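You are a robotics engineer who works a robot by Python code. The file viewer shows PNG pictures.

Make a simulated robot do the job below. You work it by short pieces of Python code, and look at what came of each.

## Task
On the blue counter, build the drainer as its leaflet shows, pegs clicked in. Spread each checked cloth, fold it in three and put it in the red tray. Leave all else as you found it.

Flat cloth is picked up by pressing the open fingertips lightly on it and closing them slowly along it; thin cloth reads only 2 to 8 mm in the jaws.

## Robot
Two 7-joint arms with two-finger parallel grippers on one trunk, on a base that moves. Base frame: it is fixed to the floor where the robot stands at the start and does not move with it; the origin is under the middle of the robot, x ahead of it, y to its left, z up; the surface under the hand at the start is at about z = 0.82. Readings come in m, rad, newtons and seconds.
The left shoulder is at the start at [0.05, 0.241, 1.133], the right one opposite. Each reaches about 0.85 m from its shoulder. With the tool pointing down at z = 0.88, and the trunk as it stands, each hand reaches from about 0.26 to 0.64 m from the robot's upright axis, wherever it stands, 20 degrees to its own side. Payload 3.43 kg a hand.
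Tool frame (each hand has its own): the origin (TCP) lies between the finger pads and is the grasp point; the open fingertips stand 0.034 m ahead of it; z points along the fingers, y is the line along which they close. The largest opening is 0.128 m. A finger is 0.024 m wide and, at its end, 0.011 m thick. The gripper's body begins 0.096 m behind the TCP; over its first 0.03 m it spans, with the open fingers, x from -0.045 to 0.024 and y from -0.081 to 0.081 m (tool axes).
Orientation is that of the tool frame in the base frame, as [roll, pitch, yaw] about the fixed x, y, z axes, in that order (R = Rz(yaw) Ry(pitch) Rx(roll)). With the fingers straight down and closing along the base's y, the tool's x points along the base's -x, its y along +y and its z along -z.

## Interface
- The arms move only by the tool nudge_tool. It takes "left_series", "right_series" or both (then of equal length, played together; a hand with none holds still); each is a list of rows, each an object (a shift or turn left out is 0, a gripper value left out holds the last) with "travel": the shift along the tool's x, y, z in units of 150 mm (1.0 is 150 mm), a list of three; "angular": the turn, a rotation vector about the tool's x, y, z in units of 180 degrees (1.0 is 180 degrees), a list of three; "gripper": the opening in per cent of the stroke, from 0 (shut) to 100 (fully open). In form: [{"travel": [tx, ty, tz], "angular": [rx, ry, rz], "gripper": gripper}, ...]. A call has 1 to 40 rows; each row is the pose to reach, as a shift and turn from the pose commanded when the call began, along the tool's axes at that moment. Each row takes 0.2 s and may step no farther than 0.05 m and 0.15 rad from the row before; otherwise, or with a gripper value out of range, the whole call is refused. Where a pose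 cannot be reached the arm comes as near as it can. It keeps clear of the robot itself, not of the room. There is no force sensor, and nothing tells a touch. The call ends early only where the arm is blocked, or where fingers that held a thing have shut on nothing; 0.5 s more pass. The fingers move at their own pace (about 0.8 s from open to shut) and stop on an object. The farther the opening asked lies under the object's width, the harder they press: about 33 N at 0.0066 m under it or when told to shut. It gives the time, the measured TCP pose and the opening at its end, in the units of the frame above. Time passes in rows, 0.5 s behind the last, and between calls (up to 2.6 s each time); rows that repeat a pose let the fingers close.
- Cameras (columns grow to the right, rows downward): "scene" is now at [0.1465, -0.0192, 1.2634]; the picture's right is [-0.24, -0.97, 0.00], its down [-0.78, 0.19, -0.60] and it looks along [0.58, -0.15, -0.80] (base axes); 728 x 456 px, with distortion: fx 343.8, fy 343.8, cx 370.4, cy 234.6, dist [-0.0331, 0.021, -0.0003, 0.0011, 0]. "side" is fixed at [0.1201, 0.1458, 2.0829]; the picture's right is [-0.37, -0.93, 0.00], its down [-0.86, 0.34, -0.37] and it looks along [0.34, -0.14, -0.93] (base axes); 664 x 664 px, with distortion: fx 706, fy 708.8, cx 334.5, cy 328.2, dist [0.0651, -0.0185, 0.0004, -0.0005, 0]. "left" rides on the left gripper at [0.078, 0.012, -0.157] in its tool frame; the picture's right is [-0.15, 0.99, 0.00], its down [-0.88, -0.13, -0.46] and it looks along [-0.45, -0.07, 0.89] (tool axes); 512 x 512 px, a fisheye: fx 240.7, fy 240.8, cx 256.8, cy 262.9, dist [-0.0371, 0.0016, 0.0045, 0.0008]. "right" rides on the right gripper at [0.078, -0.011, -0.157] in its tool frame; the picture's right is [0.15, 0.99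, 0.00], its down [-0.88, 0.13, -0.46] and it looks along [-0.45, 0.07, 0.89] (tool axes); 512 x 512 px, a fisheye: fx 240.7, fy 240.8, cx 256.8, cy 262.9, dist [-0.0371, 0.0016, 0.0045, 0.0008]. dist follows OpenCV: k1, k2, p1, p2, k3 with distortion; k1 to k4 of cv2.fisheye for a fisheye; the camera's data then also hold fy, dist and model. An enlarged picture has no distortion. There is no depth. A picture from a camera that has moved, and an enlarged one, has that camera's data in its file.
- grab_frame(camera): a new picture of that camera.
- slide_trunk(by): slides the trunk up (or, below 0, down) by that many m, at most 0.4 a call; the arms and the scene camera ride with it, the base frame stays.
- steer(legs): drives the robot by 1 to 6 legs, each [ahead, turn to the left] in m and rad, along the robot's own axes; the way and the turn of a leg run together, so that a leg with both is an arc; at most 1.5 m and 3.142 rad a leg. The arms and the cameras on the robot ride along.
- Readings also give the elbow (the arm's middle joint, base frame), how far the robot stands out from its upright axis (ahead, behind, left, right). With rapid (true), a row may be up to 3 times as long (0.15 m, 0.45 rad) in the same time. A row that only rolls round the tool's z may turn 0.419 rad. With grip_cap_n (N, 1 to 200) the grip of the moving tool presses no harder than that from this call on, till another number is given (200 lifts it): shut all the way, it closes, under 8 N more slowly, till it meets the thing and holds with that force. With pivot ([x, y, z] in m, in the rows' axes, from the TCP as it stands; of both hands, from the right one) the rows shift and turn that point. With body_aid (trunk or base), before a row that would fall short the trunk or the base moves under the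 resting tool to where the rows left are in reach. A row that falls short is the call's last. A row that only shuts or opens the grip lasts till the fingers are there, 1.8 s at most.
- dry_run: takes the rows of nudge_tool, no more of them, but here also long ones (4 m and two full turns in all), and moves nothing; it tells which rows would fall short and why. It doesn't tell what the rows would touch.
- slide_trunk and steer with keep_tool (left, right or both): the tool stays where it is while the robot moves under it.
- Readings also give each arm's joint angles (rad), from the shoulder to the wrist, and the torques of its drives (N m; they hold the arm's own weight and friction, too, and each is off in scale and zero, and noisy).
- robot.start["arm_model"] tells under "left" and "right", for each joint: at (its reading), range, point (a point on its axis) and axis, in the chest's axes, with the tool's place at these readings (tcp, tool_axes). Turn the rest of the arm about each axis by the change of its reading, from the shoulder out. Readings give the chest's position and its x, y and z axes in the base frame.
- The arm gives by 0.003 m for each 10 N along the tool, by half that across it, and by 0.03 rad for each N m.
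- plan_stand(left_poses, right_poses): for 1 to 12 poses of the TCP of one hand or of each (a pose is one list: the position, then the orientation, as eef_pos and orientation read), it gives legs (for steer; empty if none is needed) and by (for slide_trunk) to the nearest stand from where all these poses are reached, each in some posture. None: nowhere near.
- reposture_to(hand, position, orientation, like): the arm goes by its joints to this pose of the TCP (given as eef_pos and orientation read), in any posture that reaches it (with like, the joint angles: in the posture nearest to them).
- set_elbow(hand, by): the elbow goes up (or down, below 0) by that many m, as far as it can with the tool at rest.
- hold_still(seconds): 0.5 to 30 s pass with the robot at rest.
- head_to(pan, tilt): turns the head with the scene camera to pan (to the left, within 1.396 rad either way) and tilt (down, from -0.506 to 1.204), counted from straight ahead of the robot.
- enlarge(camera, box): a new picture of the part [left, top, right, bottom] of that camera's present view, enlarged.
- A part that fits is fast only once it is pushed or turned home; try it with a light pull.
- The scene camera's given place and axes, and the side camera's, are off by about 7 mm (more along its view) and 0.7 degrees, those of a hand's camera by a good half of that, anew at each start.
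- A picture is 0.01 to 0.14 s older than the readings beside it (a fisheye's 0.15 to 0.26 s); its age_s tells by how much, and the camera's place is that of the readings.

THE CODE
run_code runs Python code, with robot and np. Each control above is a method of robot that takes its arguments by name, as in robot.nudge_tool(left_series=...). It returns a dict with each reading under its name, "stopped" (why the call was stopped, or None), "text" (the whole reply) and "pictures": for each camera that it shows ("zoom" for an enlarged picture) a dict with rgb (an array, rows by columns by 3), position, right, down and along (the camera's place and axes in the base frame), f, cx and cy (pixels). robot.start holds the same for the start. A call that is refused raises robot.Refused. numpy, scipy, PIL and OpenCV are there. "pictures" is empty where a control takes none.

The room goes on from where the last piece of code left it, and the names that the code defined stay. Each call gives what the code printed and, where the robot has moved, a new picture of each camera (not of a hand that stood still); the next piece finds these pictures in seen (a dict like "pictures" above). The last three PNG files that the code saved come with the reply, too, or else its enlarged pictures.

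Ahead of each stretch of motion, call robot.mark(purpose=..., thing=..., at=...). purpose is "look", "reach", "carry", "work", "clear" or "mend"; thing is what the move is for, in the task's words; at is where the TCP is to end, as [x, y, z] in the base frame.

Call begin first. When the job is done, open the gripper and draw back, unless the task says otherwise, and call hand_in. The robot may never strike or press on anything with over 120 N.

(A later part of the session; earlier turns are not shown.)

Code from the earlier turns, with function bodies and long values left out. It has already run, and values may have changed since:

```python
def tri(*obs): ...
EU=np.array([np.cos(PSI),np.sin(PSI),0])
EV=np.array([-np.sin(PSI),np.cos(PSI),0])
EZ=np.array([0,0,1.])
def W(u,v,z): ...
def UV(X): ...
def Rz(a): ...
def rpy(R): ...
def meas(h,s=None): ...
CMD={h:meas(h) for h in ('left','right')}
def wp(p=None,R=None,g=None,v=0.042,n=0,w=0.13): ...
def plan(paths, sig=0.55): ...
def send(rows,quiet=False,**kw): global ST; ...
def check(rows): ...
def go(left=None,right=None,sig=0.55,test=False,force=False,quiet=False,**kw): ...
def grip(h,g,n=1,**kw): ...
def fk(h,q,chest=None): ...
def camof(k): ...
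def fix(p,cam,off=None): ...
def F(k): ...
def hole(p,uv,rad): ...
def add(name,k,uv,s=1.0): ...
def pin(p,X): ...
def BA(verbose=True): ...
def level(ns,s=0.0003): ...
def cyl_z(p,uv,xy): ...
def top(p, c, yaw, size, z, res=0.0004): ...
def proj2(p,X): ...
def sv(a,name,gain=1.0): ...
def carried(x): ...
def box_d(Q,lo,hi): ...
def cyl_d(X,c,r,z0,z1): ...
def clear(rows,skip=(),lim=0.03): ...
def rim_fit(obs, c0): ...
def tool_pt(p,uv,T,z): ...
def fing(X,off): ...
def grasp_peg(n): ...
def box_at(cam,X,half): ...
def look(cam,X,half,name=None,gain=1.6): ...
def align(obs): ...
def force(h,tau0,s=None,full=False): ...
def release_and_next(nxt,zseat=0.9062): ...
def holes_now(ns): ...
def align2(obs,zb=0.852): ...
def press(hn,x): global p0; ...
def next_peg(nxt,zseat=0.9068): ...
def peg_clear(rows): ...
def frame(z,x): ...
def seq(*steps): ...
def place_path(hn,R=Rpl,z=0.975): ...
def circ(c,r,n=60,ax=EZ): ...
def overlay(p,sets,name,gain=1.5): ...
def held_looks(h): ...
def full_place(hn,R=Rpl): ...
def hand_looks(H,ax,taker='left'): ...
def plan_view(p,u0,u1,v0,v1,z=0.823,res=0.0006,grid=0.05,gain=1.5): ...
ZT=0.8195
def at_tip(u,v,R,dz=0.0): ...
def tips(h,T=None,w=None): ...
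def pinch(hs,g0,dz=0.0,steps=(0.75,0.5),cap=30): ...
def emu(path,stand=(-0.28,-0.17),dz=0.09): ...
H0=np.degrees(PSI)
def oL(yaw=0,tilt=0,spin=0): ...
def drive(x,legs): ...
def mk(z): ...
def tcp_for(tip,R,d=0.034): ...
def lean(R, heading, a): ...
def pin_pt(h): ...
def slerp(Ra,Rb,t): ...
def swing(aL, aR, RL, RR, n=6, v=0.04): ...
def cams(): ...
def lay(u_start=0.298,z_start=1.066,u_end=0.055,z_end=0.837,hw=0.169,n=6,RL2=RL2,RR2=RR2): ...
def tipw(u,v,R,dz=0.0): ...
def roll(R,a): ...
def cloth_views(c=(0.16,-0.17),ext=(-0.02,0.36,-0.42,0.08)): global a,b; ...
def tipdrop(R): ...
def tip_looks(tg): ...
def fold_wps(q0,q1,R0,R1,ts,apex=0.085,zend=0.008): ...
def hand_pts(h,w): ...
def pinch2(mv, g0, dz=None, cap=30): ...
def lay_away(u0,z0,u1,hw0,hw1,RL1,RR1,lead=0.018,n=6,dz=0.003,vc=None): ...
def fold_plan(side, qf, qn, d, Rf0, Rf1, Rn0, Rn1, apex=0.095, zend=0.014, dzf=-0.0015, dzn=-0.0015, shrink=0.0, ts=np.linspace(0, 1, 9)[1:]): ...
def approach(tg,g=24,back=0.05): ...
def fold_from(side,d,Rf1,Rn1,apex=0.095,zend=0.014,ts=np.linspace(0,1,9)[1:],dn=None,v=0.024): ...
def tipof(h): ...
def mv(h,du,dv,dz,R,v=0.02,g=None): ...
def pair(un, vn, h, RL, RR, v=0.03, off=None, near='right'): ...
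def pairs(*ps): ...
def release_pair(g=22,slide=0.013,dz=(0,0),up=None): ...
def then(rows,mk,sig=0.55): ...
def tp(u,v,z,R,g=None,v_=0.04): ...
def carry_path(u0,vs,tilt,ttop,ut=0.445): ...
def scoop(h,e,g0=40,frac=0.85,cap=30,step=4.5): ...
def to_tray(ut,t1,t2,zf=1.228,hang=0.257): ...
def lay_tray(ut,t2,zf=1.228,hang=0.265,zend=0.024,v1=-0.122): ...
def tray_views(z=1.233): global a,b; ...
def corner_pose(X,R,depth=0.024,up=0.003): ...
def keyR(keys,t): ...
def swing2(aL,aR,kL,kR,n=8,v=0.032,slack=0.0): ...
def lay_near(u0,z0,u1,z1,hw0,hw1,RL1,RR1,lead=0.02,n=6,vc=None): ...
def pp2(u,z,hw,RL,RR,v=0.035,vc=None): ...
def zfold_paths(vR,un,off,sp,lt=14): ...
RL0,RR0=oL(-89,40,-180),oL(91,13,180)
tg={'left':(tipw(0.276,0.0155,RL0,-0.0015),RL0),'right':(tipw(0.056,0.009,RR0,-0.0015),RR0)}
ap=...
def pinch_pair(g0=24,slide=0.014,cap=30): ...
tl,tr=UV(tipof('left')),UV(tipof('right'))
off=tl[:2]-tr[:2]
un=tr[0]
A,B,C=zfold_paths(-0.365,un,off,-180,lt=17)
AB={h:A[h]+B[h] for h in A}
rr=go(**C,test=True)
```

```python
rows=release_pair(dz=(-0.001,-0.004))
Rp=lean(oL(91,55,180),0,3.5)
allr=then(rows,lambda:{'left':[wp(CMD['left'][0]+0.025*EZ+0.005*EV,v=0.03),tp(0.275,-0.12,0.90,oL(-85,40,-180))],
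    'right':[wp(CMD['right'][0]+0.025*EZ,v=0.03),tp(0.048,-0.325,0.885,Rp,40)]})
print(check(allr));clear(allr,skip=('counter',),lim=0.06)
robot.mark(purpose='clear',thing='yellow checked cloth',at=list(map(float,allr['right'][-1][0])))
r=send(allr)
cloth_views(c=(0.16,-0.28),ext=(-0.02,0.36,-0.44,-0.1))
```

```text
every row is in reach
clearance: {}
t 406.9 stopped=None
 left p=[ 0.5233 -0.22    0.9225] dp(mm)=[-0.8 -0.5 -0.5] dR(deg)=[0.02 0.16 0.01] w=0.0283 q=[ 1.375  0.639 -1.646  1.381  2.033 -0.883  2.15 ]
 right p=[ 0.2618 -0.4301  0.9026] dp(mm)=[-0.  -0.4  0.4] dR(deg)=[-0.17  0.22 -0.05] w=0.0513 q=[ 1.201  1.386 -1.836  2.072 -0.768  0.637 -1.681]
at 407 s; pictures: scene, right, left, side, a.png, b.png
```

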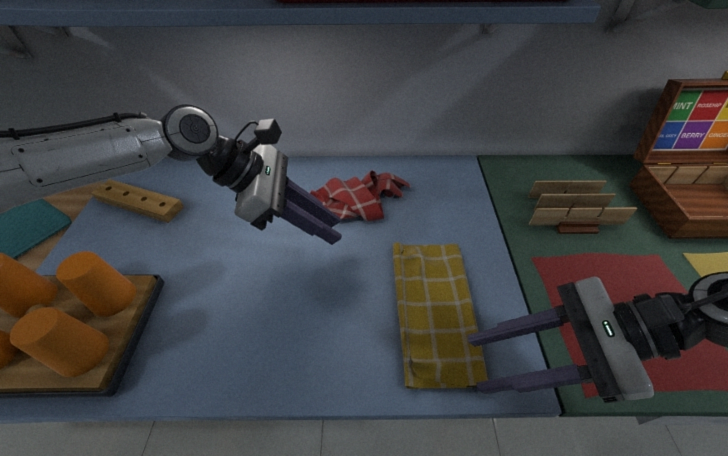

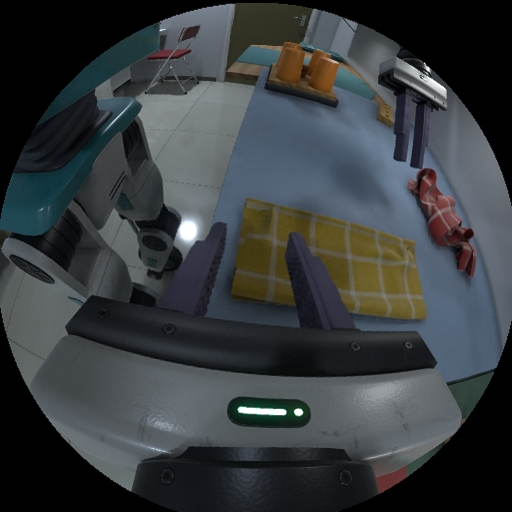

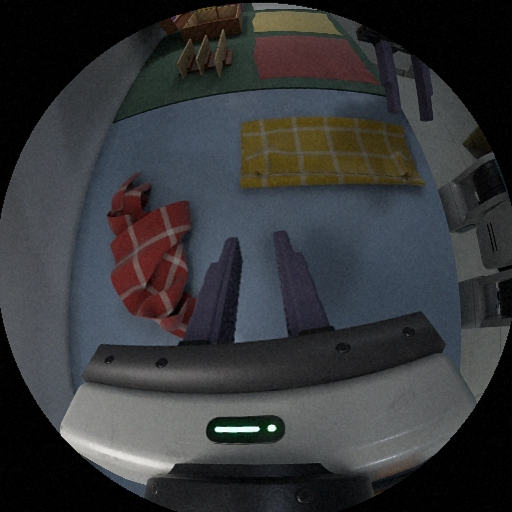

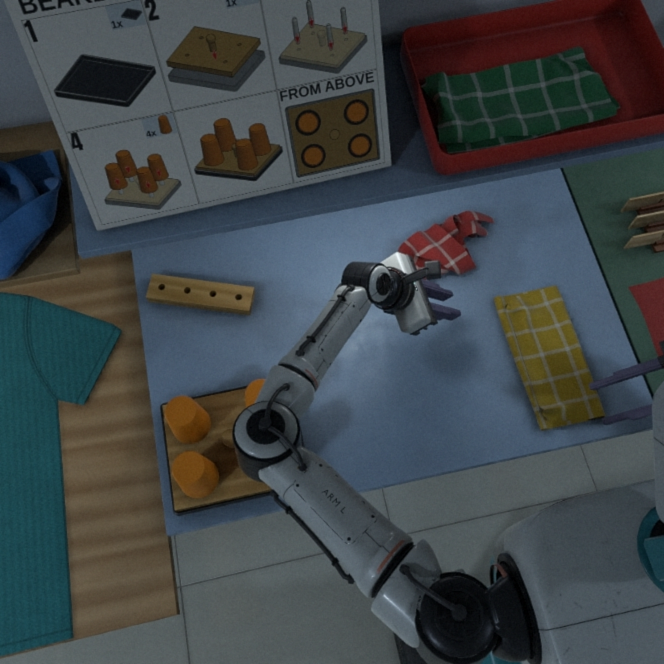

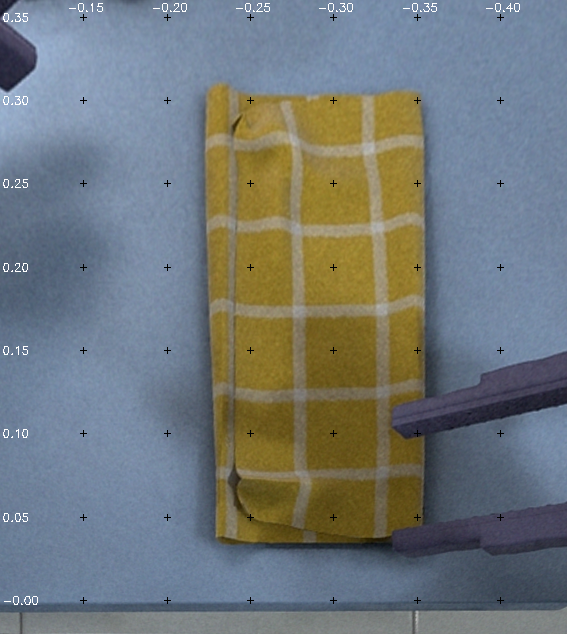

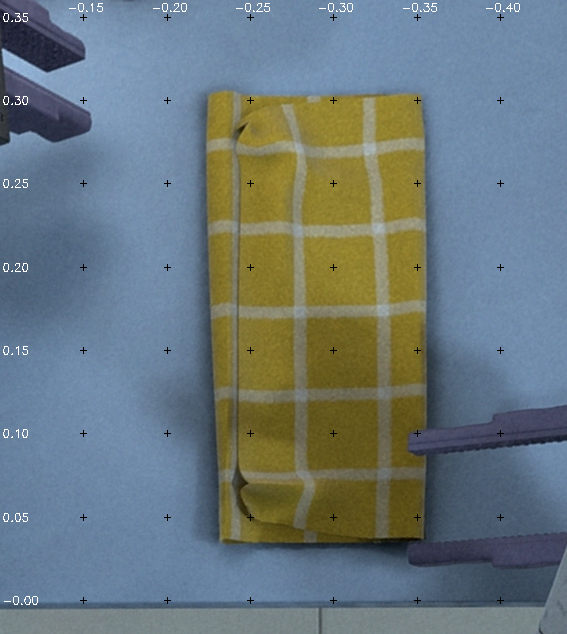

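```python
pp=tipw(0.0535,-0.285,Rp,-0.0005)
s0={'right':[wp(pp+0.018*EZ-0.003*EV,Rp,40,v=0.03),wp(pp+0.008*EZ,v=0.02),wp(pp,v=0.01)]}
es=Rz(H0+1)[:,0]
robot.mark(purpose='reach',thing='folded yellow checked cloth',at=list(map(float,pp+0.018*es)))
r=go(**s0)
r=scoop('right',es)
look('right',pin_pt('right'),70,'a.png',1.6)
look('scene',W(0.06,-0.29,0.825),60,'b.png',1.7);look('left',W(0.06,-0.29,0.825),40,'c.png',2.0)
```

```text
t 408.3 stopped=None
 left p=[ 0.5231 -0.2205  0.9224] dp(mm)=[-1.  -1.  -0.6] dR(deg)=[0.02 0.16 0.01] w=0.0283 q=[ 1.374  0.637 -1.646  1.381  2.033 -0.883  2.15 ]
 right p=[ 0.2742 -0.3862  0.8513] dp(mm)=[0.4 0.2 2.1] dR(deg)=[-0.05  0.35  0.08] w=0.0513 q=[ 1.108  1.183 -1.876  1.984 -0.77   0.466 -1.71 ]
t 411.1 stopped=None
 left p=[ 0.5231 -0.2202  0.9224] dp(mm)=[-1.  -0.7 -0.6] dR(deg)=[0.01 0.07 0.08] w=0.0283 q=[ 1.374  0.637 -1.646  1.381  2.033 -0.883  2.15 ]
 right p=[ 0.2922 -0.3886  0.8516] dp(mm)=[-0.1  0.4  2.4] dR(deg)=[ 0.33 -0.03  0.37] w=0.0067 q=[ 1.103  1.15  -1.84   1.923 -0.738  0.508 -1.73 ]
at 411 s; pictures: scene, right, side, a.png, b.png, c.png
```

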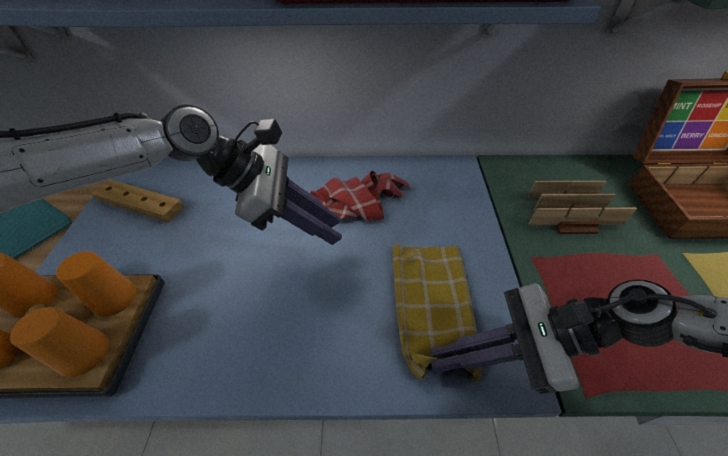

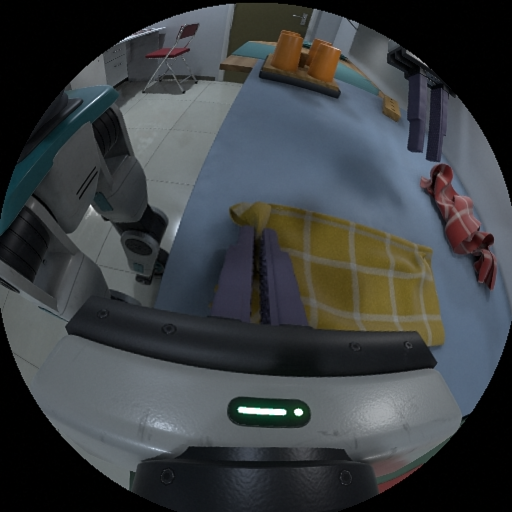

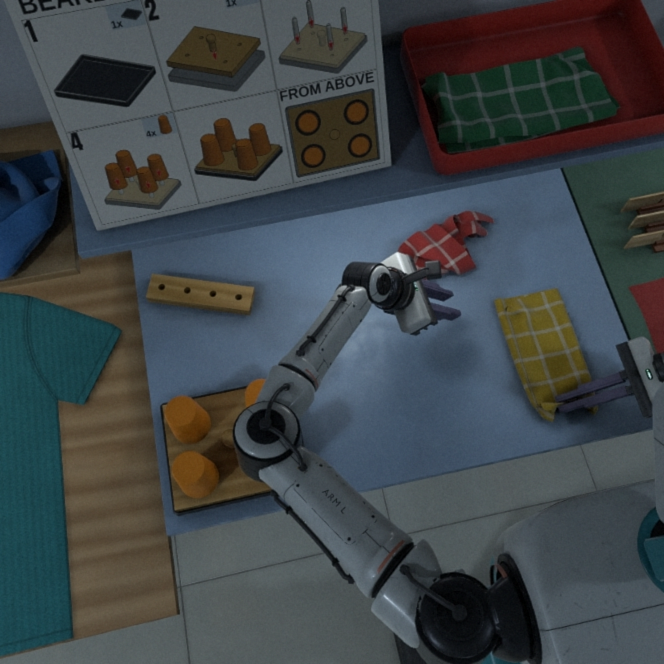

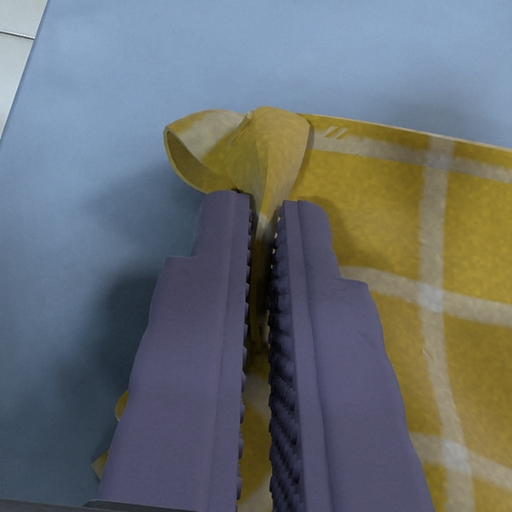

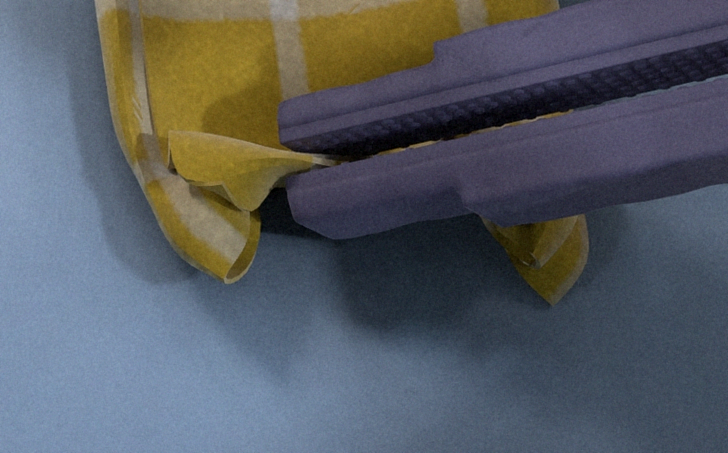

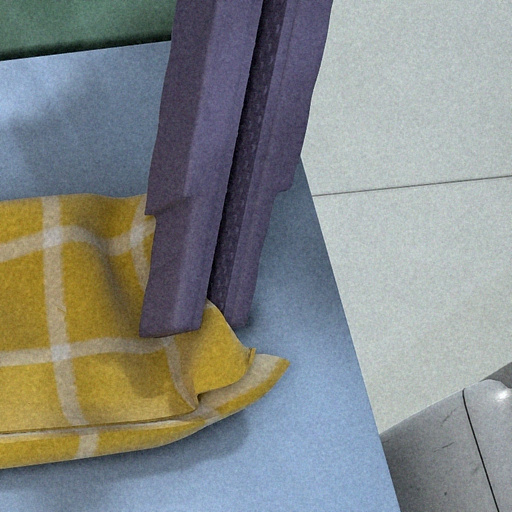

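```python
t0=UV(tipof('right'));print(t0)
s1={'right':[tp(t0[0]+0.012,t0[1],ZT+0.06,oL(90,55,180),v_=0.025),tp(t0[0]+0.06,t0[1]-0.002,ZT+0.17,oL(88,55,180),v_=0.03),tp(0.19,-0.288,ZT+0.25,oL(85,55,180),v_=0.03),tp(0.20,-0.292,ZT+0.31,oL(78,55,180),v_=0.03)]}
rr=go(**s1,test=True);clear(rr,skip=('counter',),lim=0.06)
robot.mark(purpose='carry',thing='folded yellow checked cloth',at=list(map(float,s1['right'][-1]['p'])))
r=go(**s1,sig=0.8)
a=look('scene',W(0.2,-0.29,0.99),130,'a.png',1.7);c=look('left',W(0.2,-0.29,0.95),90,'c.png',2.0);b=look('side',W(0.2,-0.29,0.95),80,'b.png',1.6)
```

```text
[ 0.0717 -0.2801  0.832 ]
14 rows: every row is in reach
clearance: {}
t 415.1 stopped=None
 left p=[ 0.5234 -0.2203  0.9223] dp(mm)=[-0.7 -0.8 -0.7] dR(deg)=[0.02 0.16 0.01] w=0.0283 q=[ 1.374  0.637 -1.646  1.381  2.033 -0.883  2.15 ]
 right p=[ 0.4129 -0.4194  1.1459] dp(mm)=[ 0.1  0.4 -0.8] dR(deg)=[-0.11  0.03  0.24] w=0.0065 q=[ 1.836  1.154 -1.705  1.887 -0.773  0.904 -0.848]
at 417 s; pictures: scene, right, side, a.png, c.png, b.png
```

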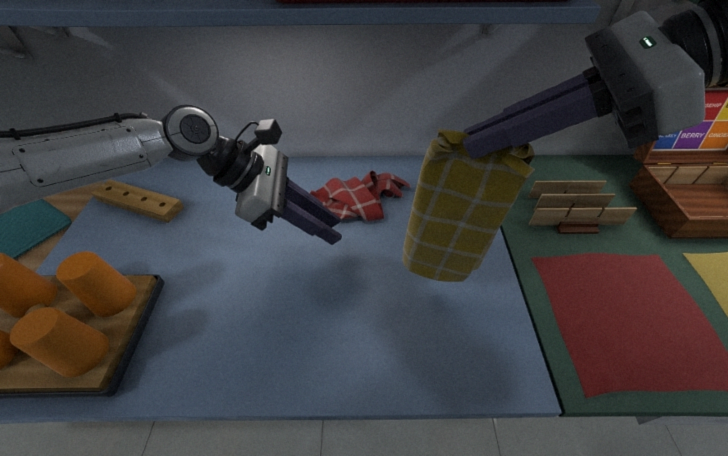

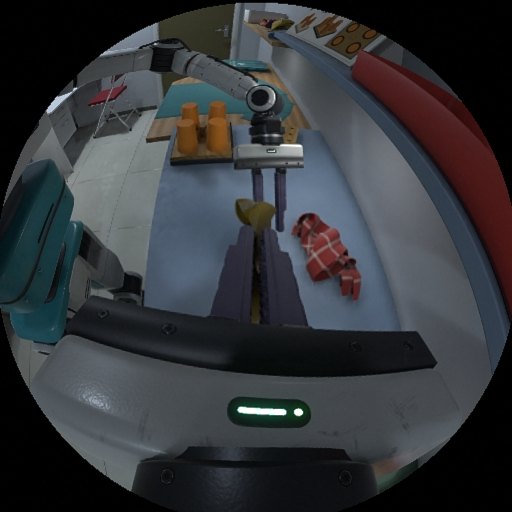

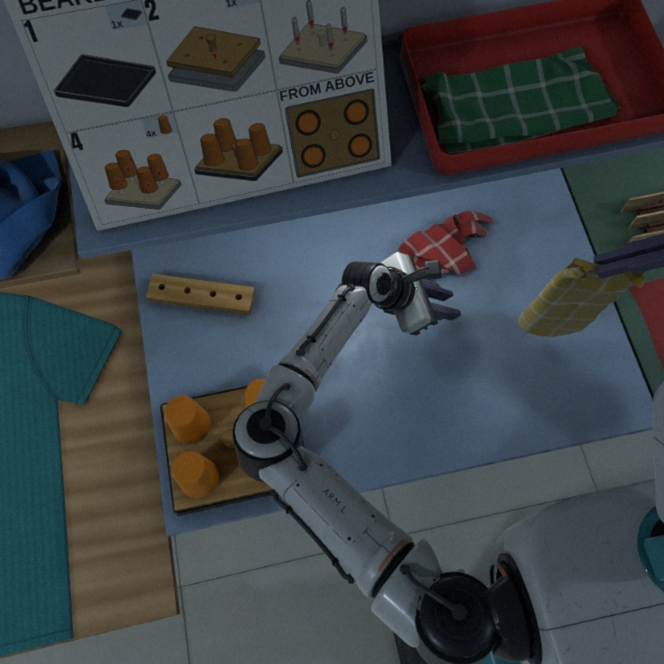

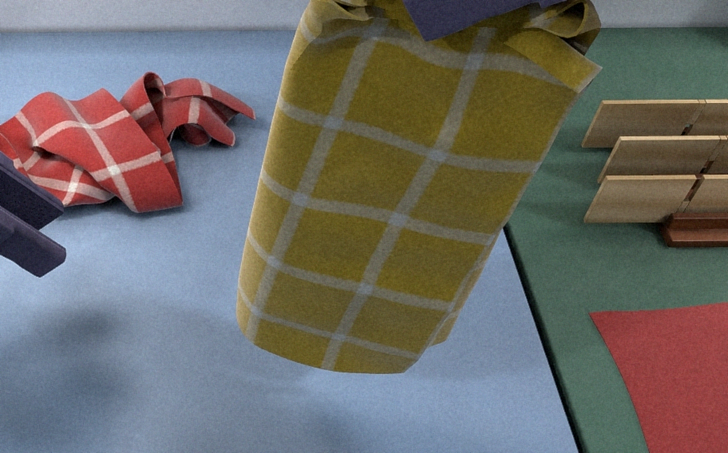

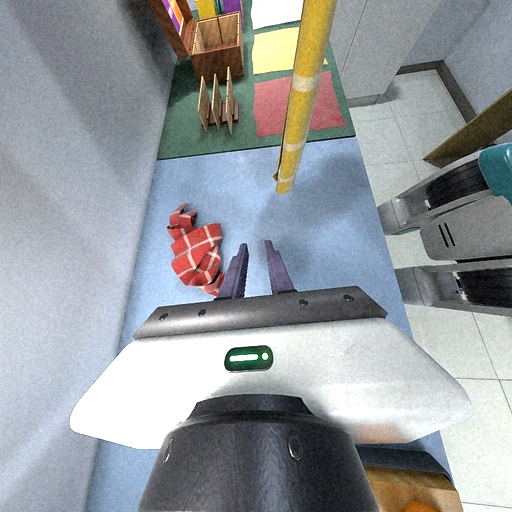

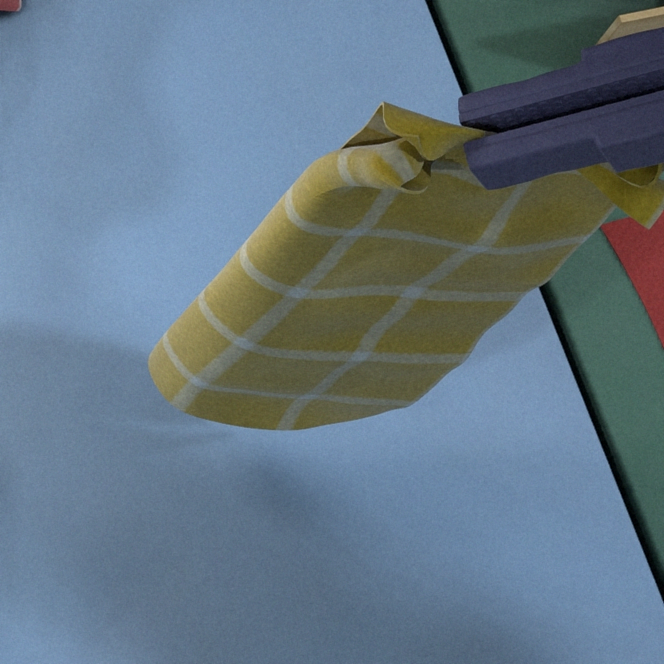

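```python
for n,pa,pb in (('stripeL end',(250,343),(178,405)),('stripeR end',(326,369),(283,428)),('corner R',(404,372),(409,406))):
    X,e=tri((a,pa),(b,pb));print(n,UV(X),e)
print(UV(tipof('right')))
```

```text
stripeL end [ 0.2058 -0.2426  0.8797] [0.0, 0.0]
stripeR end [ 0.1863 -0.2849  0.8798] [0.0009, 0.0009]
corner R [ 0.1779 -0.3304  0.894 ] [0.0042, 0.0042]
[ 0.2    -0.292   1.1295]
at 417 s; pictures: none, as the robot has not moved
```

```python
def to_tray(ut,t1,t2,zt,vt=-0.387):
    return {'right':[tp(0.205,-0.315,1.30,oL(54,55,180)),tp(0.22,-0.345,1.50,oL(30,55,180)),tp(0.265,-0.36,1.548,oL(14,t1-3,180),v_=0.033),tp(0.35,-0.375,1.548,oL(4,t1-1,180),v_=0.028),tp(0.41,-0.383,1.538,oL(0,t1,180),v_=0.025),tp(ut,vt,zt,oL(0,t2,180),v_=0.018)]}
s=to_tray(0.435,59,56,1.488)
rr=go(**s,test=True,sig=0.7);clear(rr,lim=0.06)
```

```text
23 rows: every row is in reach
clearance: {}
at 417 s; pictures: scene, side
```

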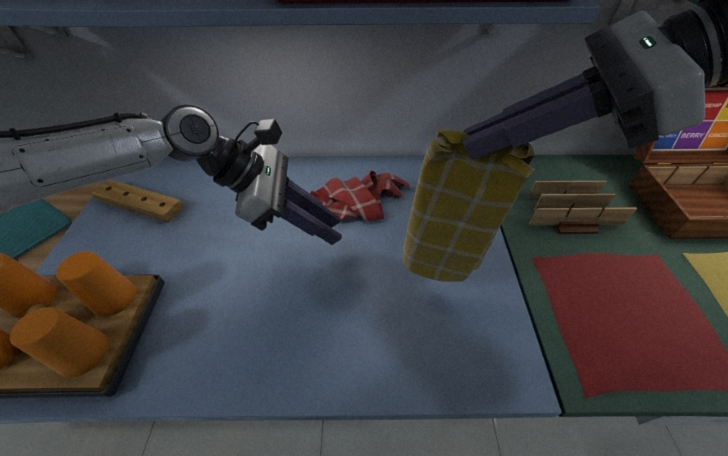

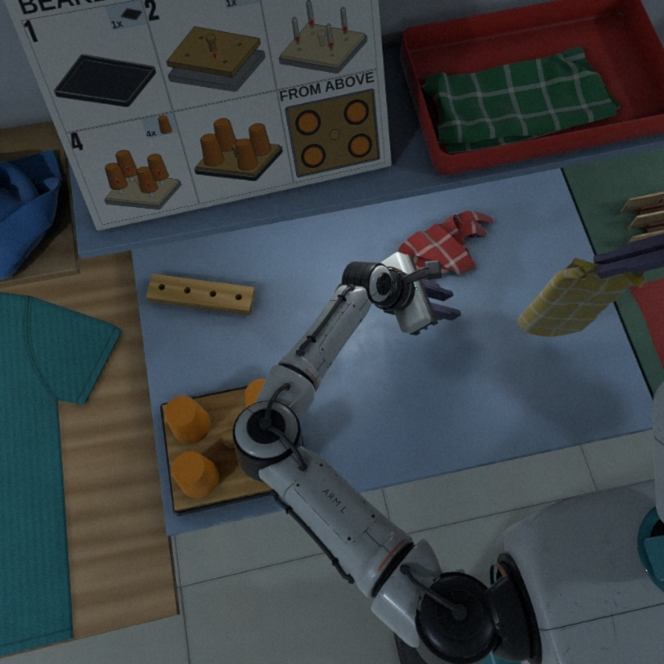

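```python
ZG=1.228+0.004
def tipt(u,v,R,dz=0.0): return W(u,v,ZG+0.0025+dz)-tipdrop(R)
for yaw,tilt in ((-35,50),(-35,56),(-25,54),(-45,56),(-20,58)):
    R=oL(yaw,tilt,-180)
    p1=tipt(0.48,-0.258,R);p2=tipt(0.492,-0.322,R)
    s={'left':[tp(0.22,-0.06,1.05,oL(-75,45,-180)),tp(0.22,-0.06,1.27,oL(-60,50,-180)),tp(0.34,-0.15,1.35,oL(yaw-8,tilt,-180)),wp(p1+0.05*EZ,R),wp(p1),wp(p1+0.075*EZ-0.025*EU),wp(p1+0.07*EV-0.03*EU),wp(p2+0.02*EZ),wp(p2)]}
    rr=plan(s);print(yaw,tilt,len(rr['left']),check(rr)[:230]);clear(rr,lim=0.04)
```

```text
-35 50 30 left hand would fall short: row 20, 28, 29, 30 (row 20: the arm would meet the robot's body; short by 0.019 m and 0.017 rad; no clear posture reaches the last pose from here; it does with the base 0.1 m ahead and 0.0 to the left; 
clearance: {'l:shelf': (0.01, 29), 'l:leaflet': (0.031, 14), 'l:rimF': (0.017, 29), 'l:rimL': (0.027, 25)}
-35 56 30 left hand would fall short: row 28, 29, 30 (row 28: the arm would meet the robot's body; short by 0.005 m and 0.0 rad; no clear posture reaches the last pose from here; it does with the base 0.1 m ahead and 0.0 to the left; it doe
clearance: {'l:shelf': (0.01, 29), 'l:leaflet': (0.027, 24), 'l:rimF': (0.004, 29), 'l:rimL': (0.015, 24)}
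-25 54 30 left hand would fall short: row 15, 16, 17, 18, 19, 20, 21, 22, 23, 24, 25, 26, 27, 28, 29, 30 (row 15: joint 3, 5, 7 at its end (1 is at the shoulder); short by 0.007 m and 0.017 rad; no clear posture reaches the last pose from h
clearance: {'l:shelf': (0.01, 29), 'l:rimF': (0.009, 29), 'l:rimL': (0.021, 24)}
-45 56 30 left hand would fall short: row 28, 29, 30 (row 28: the arm is stretched; short by 0.012 m and 0.0 rad; no clear posture reaches the last pose from here; it does with the base 0.1 m ahead and 0.0 to the left; it does with the tool
clearance: {'l:shelf': (0.01, 29), 'l:wall': (0.04, 29), 'l:leaflet': (0.007, 16), 'l:rimF': (0.004, 29), 'l:rimL': (0.011, 25)}
-20 58 30 left hand would fall short: row 15, 16, 17, 18, 19, 20, 21, 22, 23, 24, 25, 26, 27, 28, 29, 30 (row 15: joint 3, 7 at its end (1 is at the shoulder); short by 0.035 m and 0.122 rad; no clear posture reaches the last pose from here
clearance: {'l:shelf': (0.01, 29), 'l:rimF': (-0.0, 29), 'l:rimL': (0.018, 24)}
at 417 s; pictures: scene, side
```

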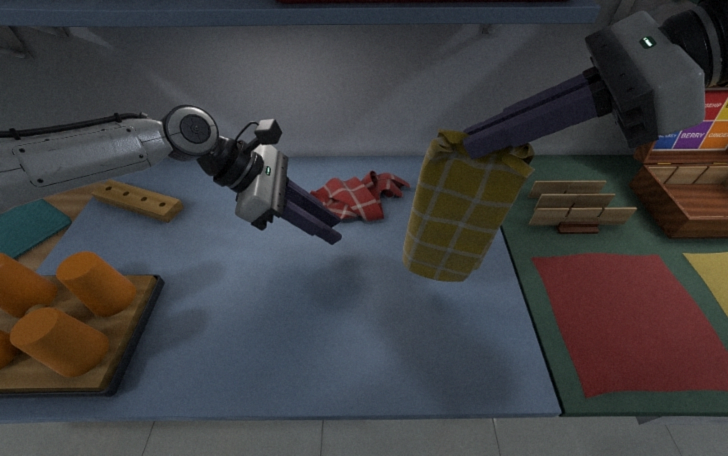

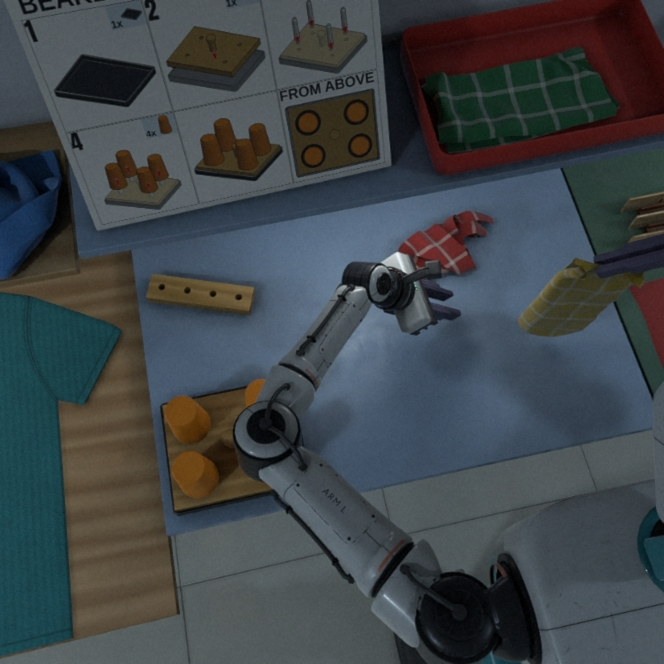

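```python
for yaw,tilt in ((-33,54),(-36,55),(-31,53)):
    Rm=oL(yaw,tilt,-180)
    p1=tipt(0.478,-0.256,Rm);p2=tipt(0.480,-0.312,Rm,0.008)
    s={'left':[tp(0.215,-0.09,1.02,oL(-78,45,-180),24),tp(0.215,-0.08,1.25,oL(-62,50,-180)),tp(0.27,-0.13,1.335,oL(-50,53,-180)),tp(0.40,-0.205,1.325,oL(yaw-3,tilt,-180)),wp(p1+0.045*EZ-0.012*Rm[:,2],Rm)]}
    s2={'left':[wp(p1),wp(p1+0.07*EZ-0.025*EU),wp(p1+0.07*EV-0.03*EU),wp(p2+0.02*EZ),wp(p2)]}
    rr=seq(s,s2);rr={'left':rr['left']};print(yaw,tilt,len(rr['left']),check(rr)[:230]);clear(rr,lim=0.04)
```

```text
-33 54 31 left hand would fall short: row 23, 24, 28, 29, 30, 31 (row 23: joint 3, 5, 7 at its end (1 is at the shoulder); short by 0.009 m and 0.017 rad; no clear posture reaches the last pose from here; it does with the base 0.1 m ahead a
clearance: {'l:shelf': (0.017, 26), 'l:leaflet': (0.032, 25), 'l:rimF': (0.016, 26), 'l:rimL': (0.017, 26)}
-36 55 31 left hand would fall short: row 30, 31 (row 30: the arm would meet the robot's body; short by 0.016 m and 0.0 rad; no clear posture reaches the last pose from here; it does with the base 0.1 m ahead and 0.0 to the left; it does wi
clearance: {'l:shelf': (0.017, 26), 'l:leaflet': (0.026, 25), 'l:rimF': (0.013, 26), 'l:rimL': (0.014, 26)}
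-31 53 31 left hand would fall short: row 17, 18, 19, 20, 21, 22, 23, 24, 25, 26, 27, 28, 29, 30, 31 (row 17: joint 5, 7 at its end (1 is at the shoulder); short by 0.01 m and 0.035 rad; no clear posture reaches the last pose from here; it 
clearance: {'l:shelf': (0.017, 26), 'l:leaflet': (0.037, 25), 'l:rimF': (0.018, 26), 'l:rimL': (0.02, 26)}
at 417 s; pictures: scene, side
```

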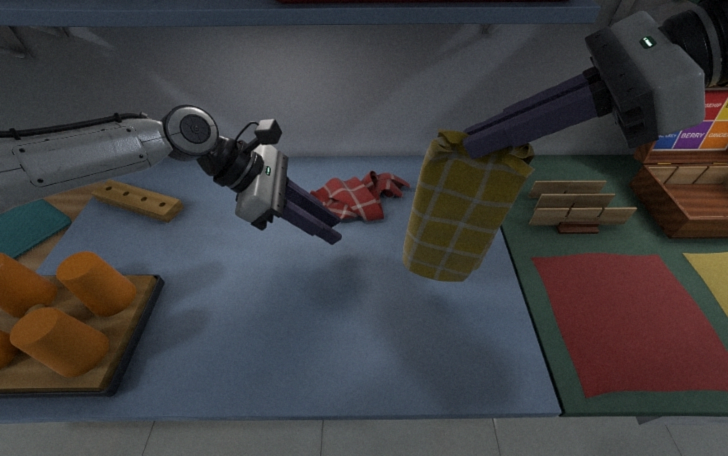

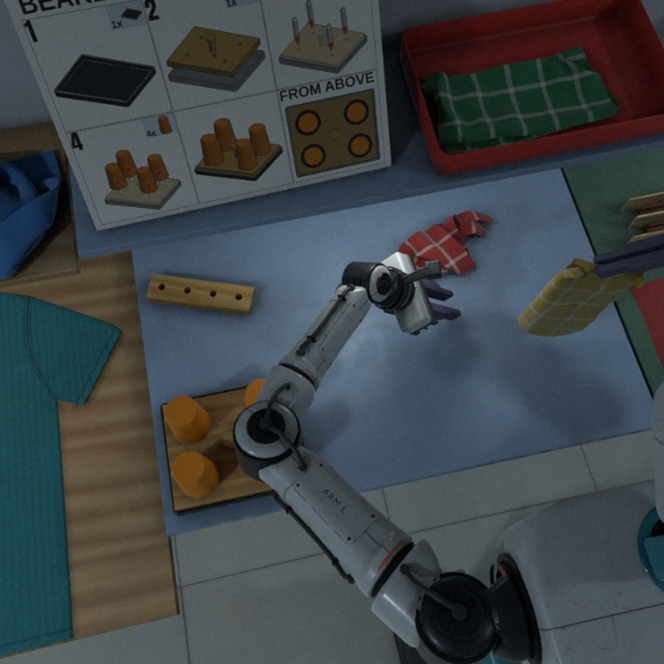

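```python
for yaw,tilt in ((-25,48),(-20,50),(-30,50),(-15,46),(-25,52),(-35,48)):
    Rm=oL(yaw,tilt,0)
    p1=tipt(0.478,-0.256,Rm);p2=tipt(0.480,-0.312,Rm,0.008)
    s={'left':[tp(0.215,-0.09,1.02,oL(-78,45,-130),24),tp(0.215,-0.08,1.25,oL(-62,50,-60)),tp(0.27,-0.13,1.345,oL(-45,tilt,0)),tp(0.40,-0.205,1.335,oL(yaw-3,tilt,0)),wp(p1+0.045*EZ-0.012*Rm[:,2],Rm)]}
    s2={'left':[wp(p1),wp(p1+0.07*EZ-0.025*EU),wp(p1+0.07*EV-0.03*EU),wp(p2+0.02*EZ),wp(p2)]}
    rr=seq(s,s2);rr={'left':rr['left']};print(yaw,tilt,len(rr['left']),check(rr)[:200]);clear(rr,lim=0.03)
```

```text
-25 48 40 left hand would fall short: row 28, 29, 30, 31, 32, 38, 39, 40 (row 28: the arm is stretched; short by 0.006 m and 0.0 rad; no clear posture reaches the last pose from here; it does with the base 0.1 
clearance: {'l:shelf': (0.017, 35), 'l:rimF': (0.03, 39)}
-20 50 40 left hand would fall short: row 29, 30, 38, 39, 40 (row 29: the arm is stretched; short by 0.007 m and 0.0 rad; no clear posture reaches the last pose from here; it does with the base 0.1 m ahead and 
clearance: {'l:shelf': (0.017, 35)}
-30 50 40 left hand would fall short: row 29, 30, 38, 39, 40 (row 29: the arm is stretched; short by 0.005 m and 0.0 rad; no clear posture reaches the last pose from here; it does with the base 0.1 m ahead and 
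clearance: {'l:shelf': (0.017, 35), 'l:rimF': (0.02, 39)}
-15 46 40 left hand would fall short: row 28, 29, 30, 31, 32, 33, 37, 38, 39, 40 (row 28: the arm would meet the robot's body; short by 0.026 m and 0.017 rad; no clear posture reaches the last pose from here; i
clearance: {'l:shelf': (0.017, 35)}
-25 52 40 left hand would fall short: row 38, 39, 40 (row 38: the arm would meet the robot's body; short by 0.004 m and 0.0 rad; no clear posture reaches the last pose from here; it does with the base 0.1 m ahe
clearance: {'l:shelf': (0.017, 35), 'l:rimF': (0.023, 39)}
-35 48 40 left hand would fall short: row 28, 29, 30, 31, 32, 38, 39, 40 (row 28: the arm is stretched; short by 0.01 m and 0.0 rad; no clear posture reaches the last pose from here; it does with the base 0.1 m
clearance: {'l:shelf': (0.017, 35), 'l:rimF': (0.019, 39)}
at 417 s; pictures: scene, side
```

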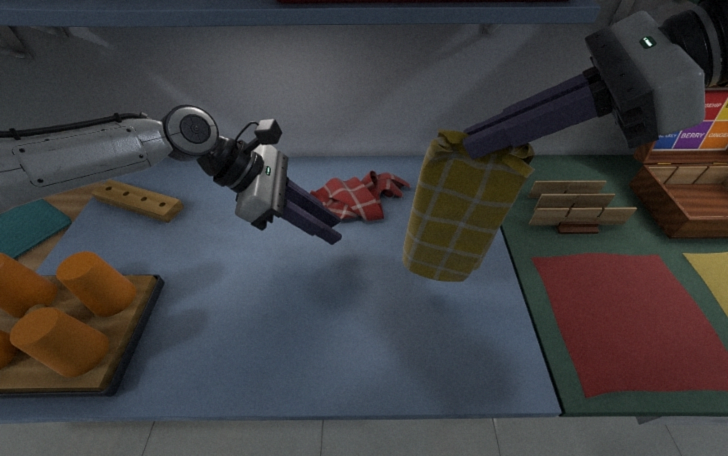

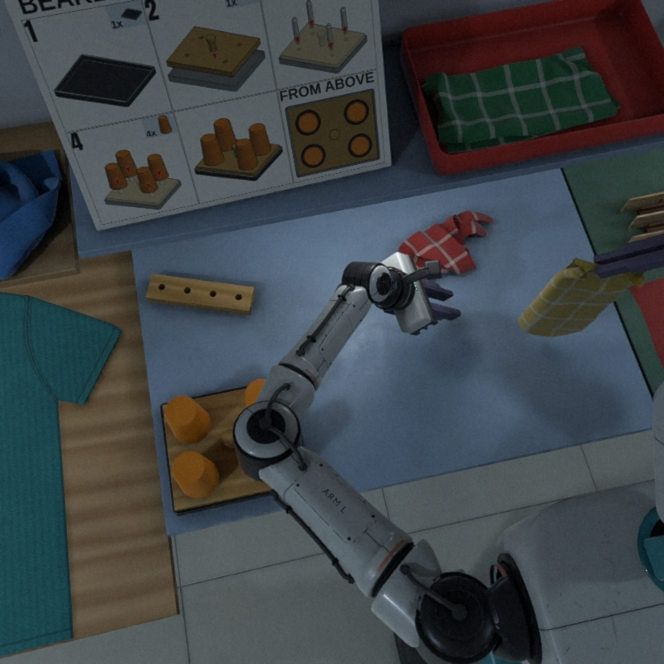

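```python
Rm=oL(-25,54,0)
p1=tipt(0.478,-0.256,Rm);p2=tipt(0.480,-0.312,Rm,0.008)
s={'left':[tp(0.215,-0.09,1.02,oL(-78,45,-135),24),tp(0.215,-0.08,1.25,oL(-60,50,-65)),tp(0.27,-0.13,1.345,oL(-42,54,-5)),tp(0.40,-0.205,1.335,oL(-28,54,0)),wp(p1+0.045*EZ-0.012*Rm[:,2],Rm)]}
for w in s['left']: w['w']=0.14
s2={'left':[wp(p1),wp(p1+0.07*EZ-0.025*EU),wp(p1+0.07*EV-0.03*EU),wp(p2+0.02*EZ),wp(p2)]}
rr=seq(s,s2);rr={'left':rr['left']};print(check(rr)[:200]);clear(rr,lim=0.05)
robot.mark(purpose='mend',thing='tucked corner of the green checked cloth',at=list(map(float,s['left'][-1]['p'])))
ST=robot.head_to(pan=-0.1,tilt=0.25)
r=go(**s)
c=look('left',W(0.475,-0.29,1.238),60);overlay(c,[tips('left',(p1,Rm))],'c.png',2.6)
a=look('scene',W(0.48,-0.29,1.245),60,'a.png',2.2);b=look('side',W(0.47,-0.29,1.24),70,'b.png',1.9)
```

```text
left hand would fall short: row 37, 38 (row 37: the arm would meet the robot's body; short by 0.016 m and 0.0 rad; no clear posture reaches the last pose from here; it does with the base 0.1 m ahead a
clearance: {'l:shelf': (0.017, 33), 'l:rimF': (0.02, 37), 'l:rimL': (0.039, 33)}
t 424.5 stopped=None
 left p=[ 0.6775 -0.3886  1.3137] dp(mm)=[-0.  0. -1.] dR(deg)=[-0.16 -0.14 -0.15] w=0.0314 q=[ 1.95  -0.113 -1.403  0.588  1.395 -1.047  0.339]
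 right p=[ 0.4129 -0.4191  1.1463] dp(mm)=[ 0.1  0.7 -0.4] dR(deg)=[-0.11  0.03  0.36] w=0.0065 q=[ 1.836  1.152 -1.705  1.887 -0.773  0.904 -0.848]
at 425 s; pictures: scene, left, side, c.png, a.png, b.png
```

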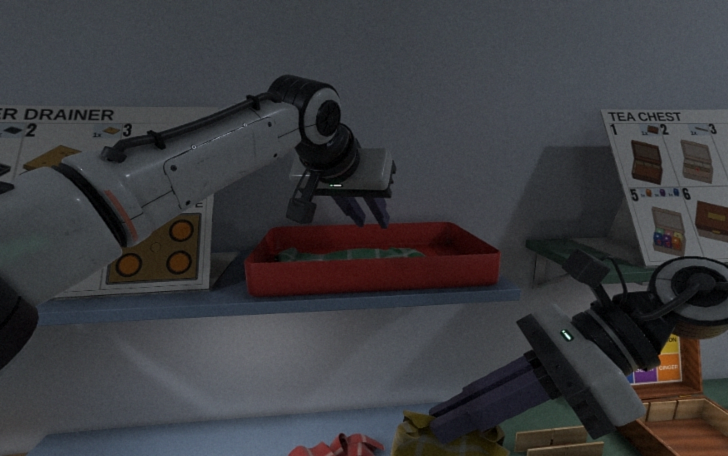

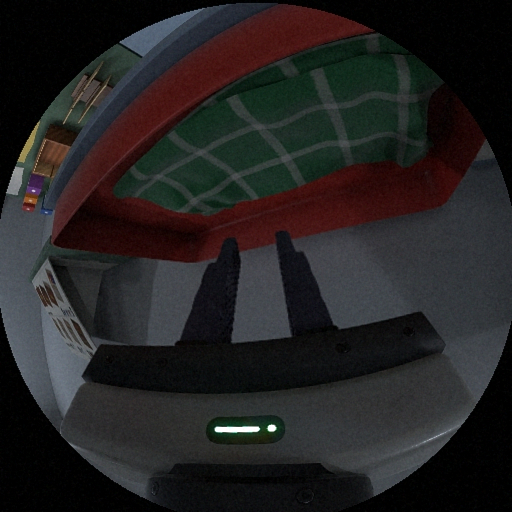

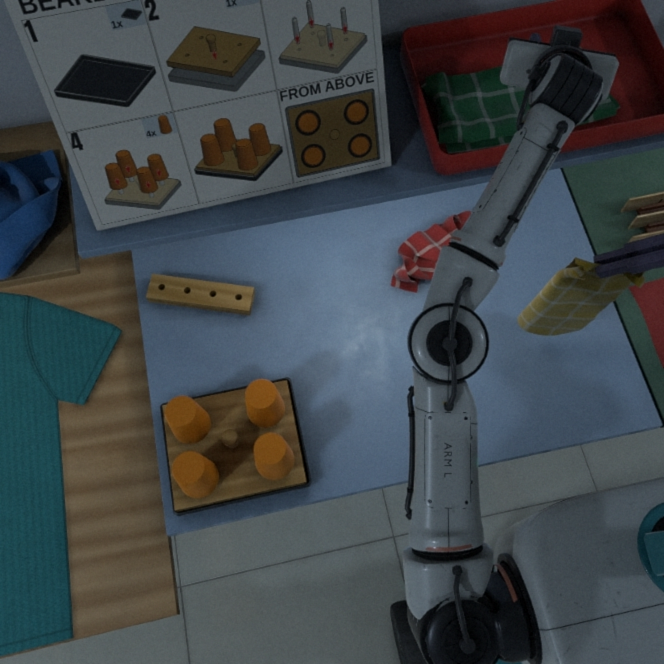

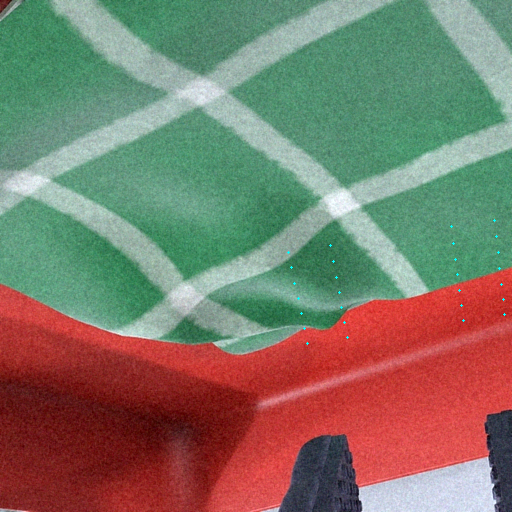

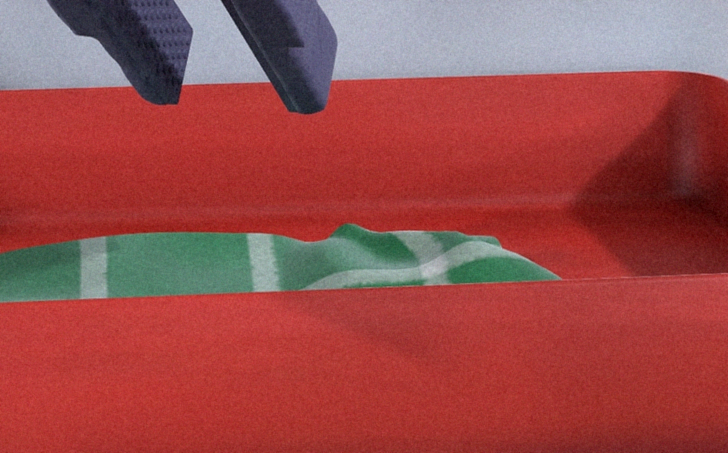

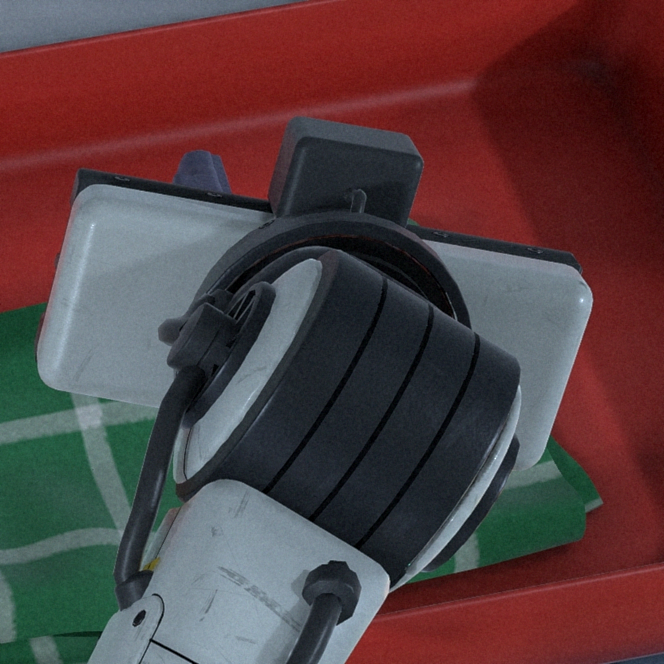

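```python
p1=tipt(0.478,-0.257,Rm,-0.004)
s={'left':[wp(p1+0.012*EZ,v=0.025),wp(p1,v=0.01)]}
rr=go(**s,test=True);clear(rr,lim=0.04)
r=go(**s)
c=look('left',W(0.475,-0.28,1.238),60,'c.png',2.6)
```

```text
5 rows: every row is in reach
clearance: {'l:shelf': (0.006, 4), 'l:rimF': (0.017, 4)}
t 426.5 stopped=None
 left p=[ 0.685  -0.3954  1.258 ] dp(mm)=[-0.4 -0.4 -0.6] dR(deg)=[-0.27 -0.06 -0.11] w=0.0302 q=[ 1.873 -0.066 -1.496  0.712  1.365 -0.951  0.445]
 right p=[ 0.413  -0.4194  1.1462] dp(mm)=[ 0.2  0.4 -0.5] dR(deg)=[-0.11  0.03  0.24] w=0.0065 q=[ 1.838  1.152 -1.703  1.885 -0.771  0.906 -0.846]
at 427 s; pictures: scene, left, side, c.png
```

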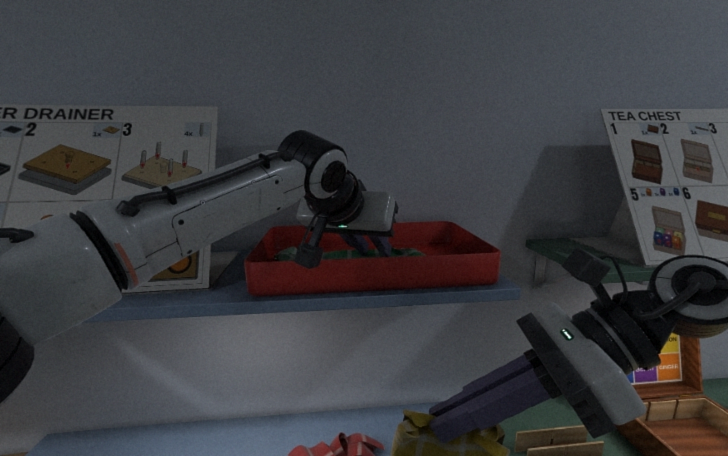

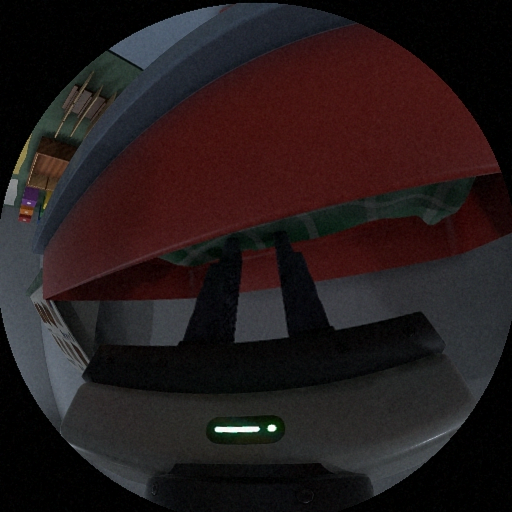

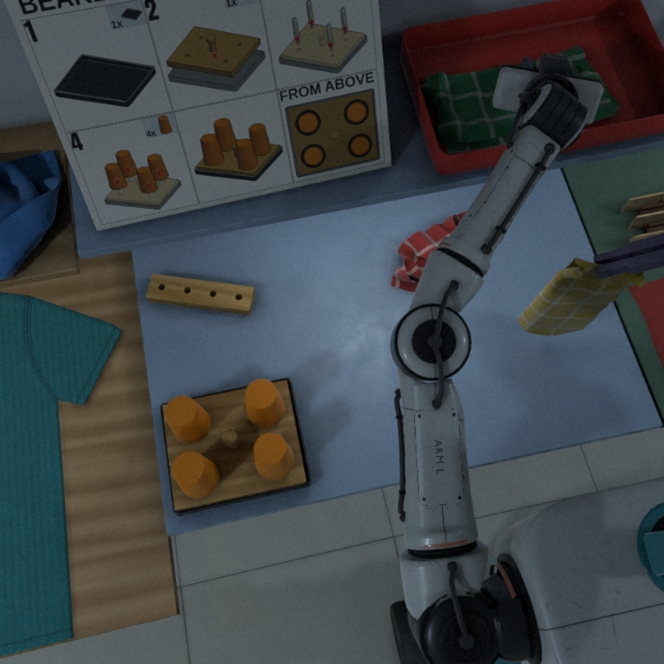

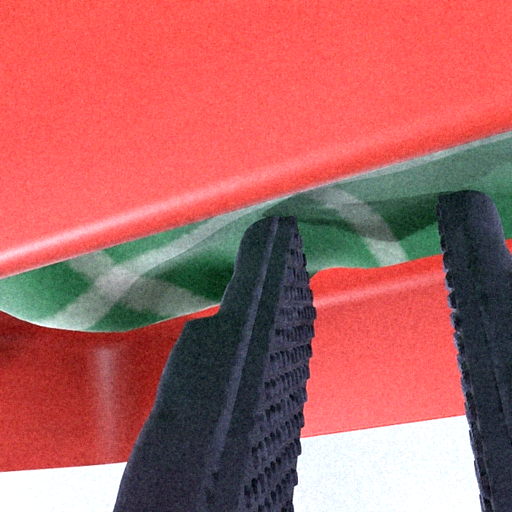

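```python
p,R=CMD['left']
r=send({'left':[(p-0.002*EZ,R,24),(p-0.0035*EZ,R,24)]})
dzc=(meas('left',r)[0]-CMD['left'][0])[2];print(dzc)
```

```text
t 427.1 stopped=None
 left p=[ 0.6846 -0.3948  1.2564] dp(mm)=[-0.8  0.2  1.3] dR(deg)=[-0.37 -0.34 -0.13] w=0.0302 q=[ 1.869 -0.056 -1.497  0.73   1.356 -0.946  0.456]
 right p=[ 0.4127 -0.4193  1.1463] dp(mm)=[-0.1  0.5 -0.4] dR(deg)=[-0.11  0.03  0.24] w=0.0065 q=[ 1.838  1.152 -1.703  1.885 -0.771  0.906 -0.846]
0.0012943064762263035
at 427 s; pictures: scene, side
```

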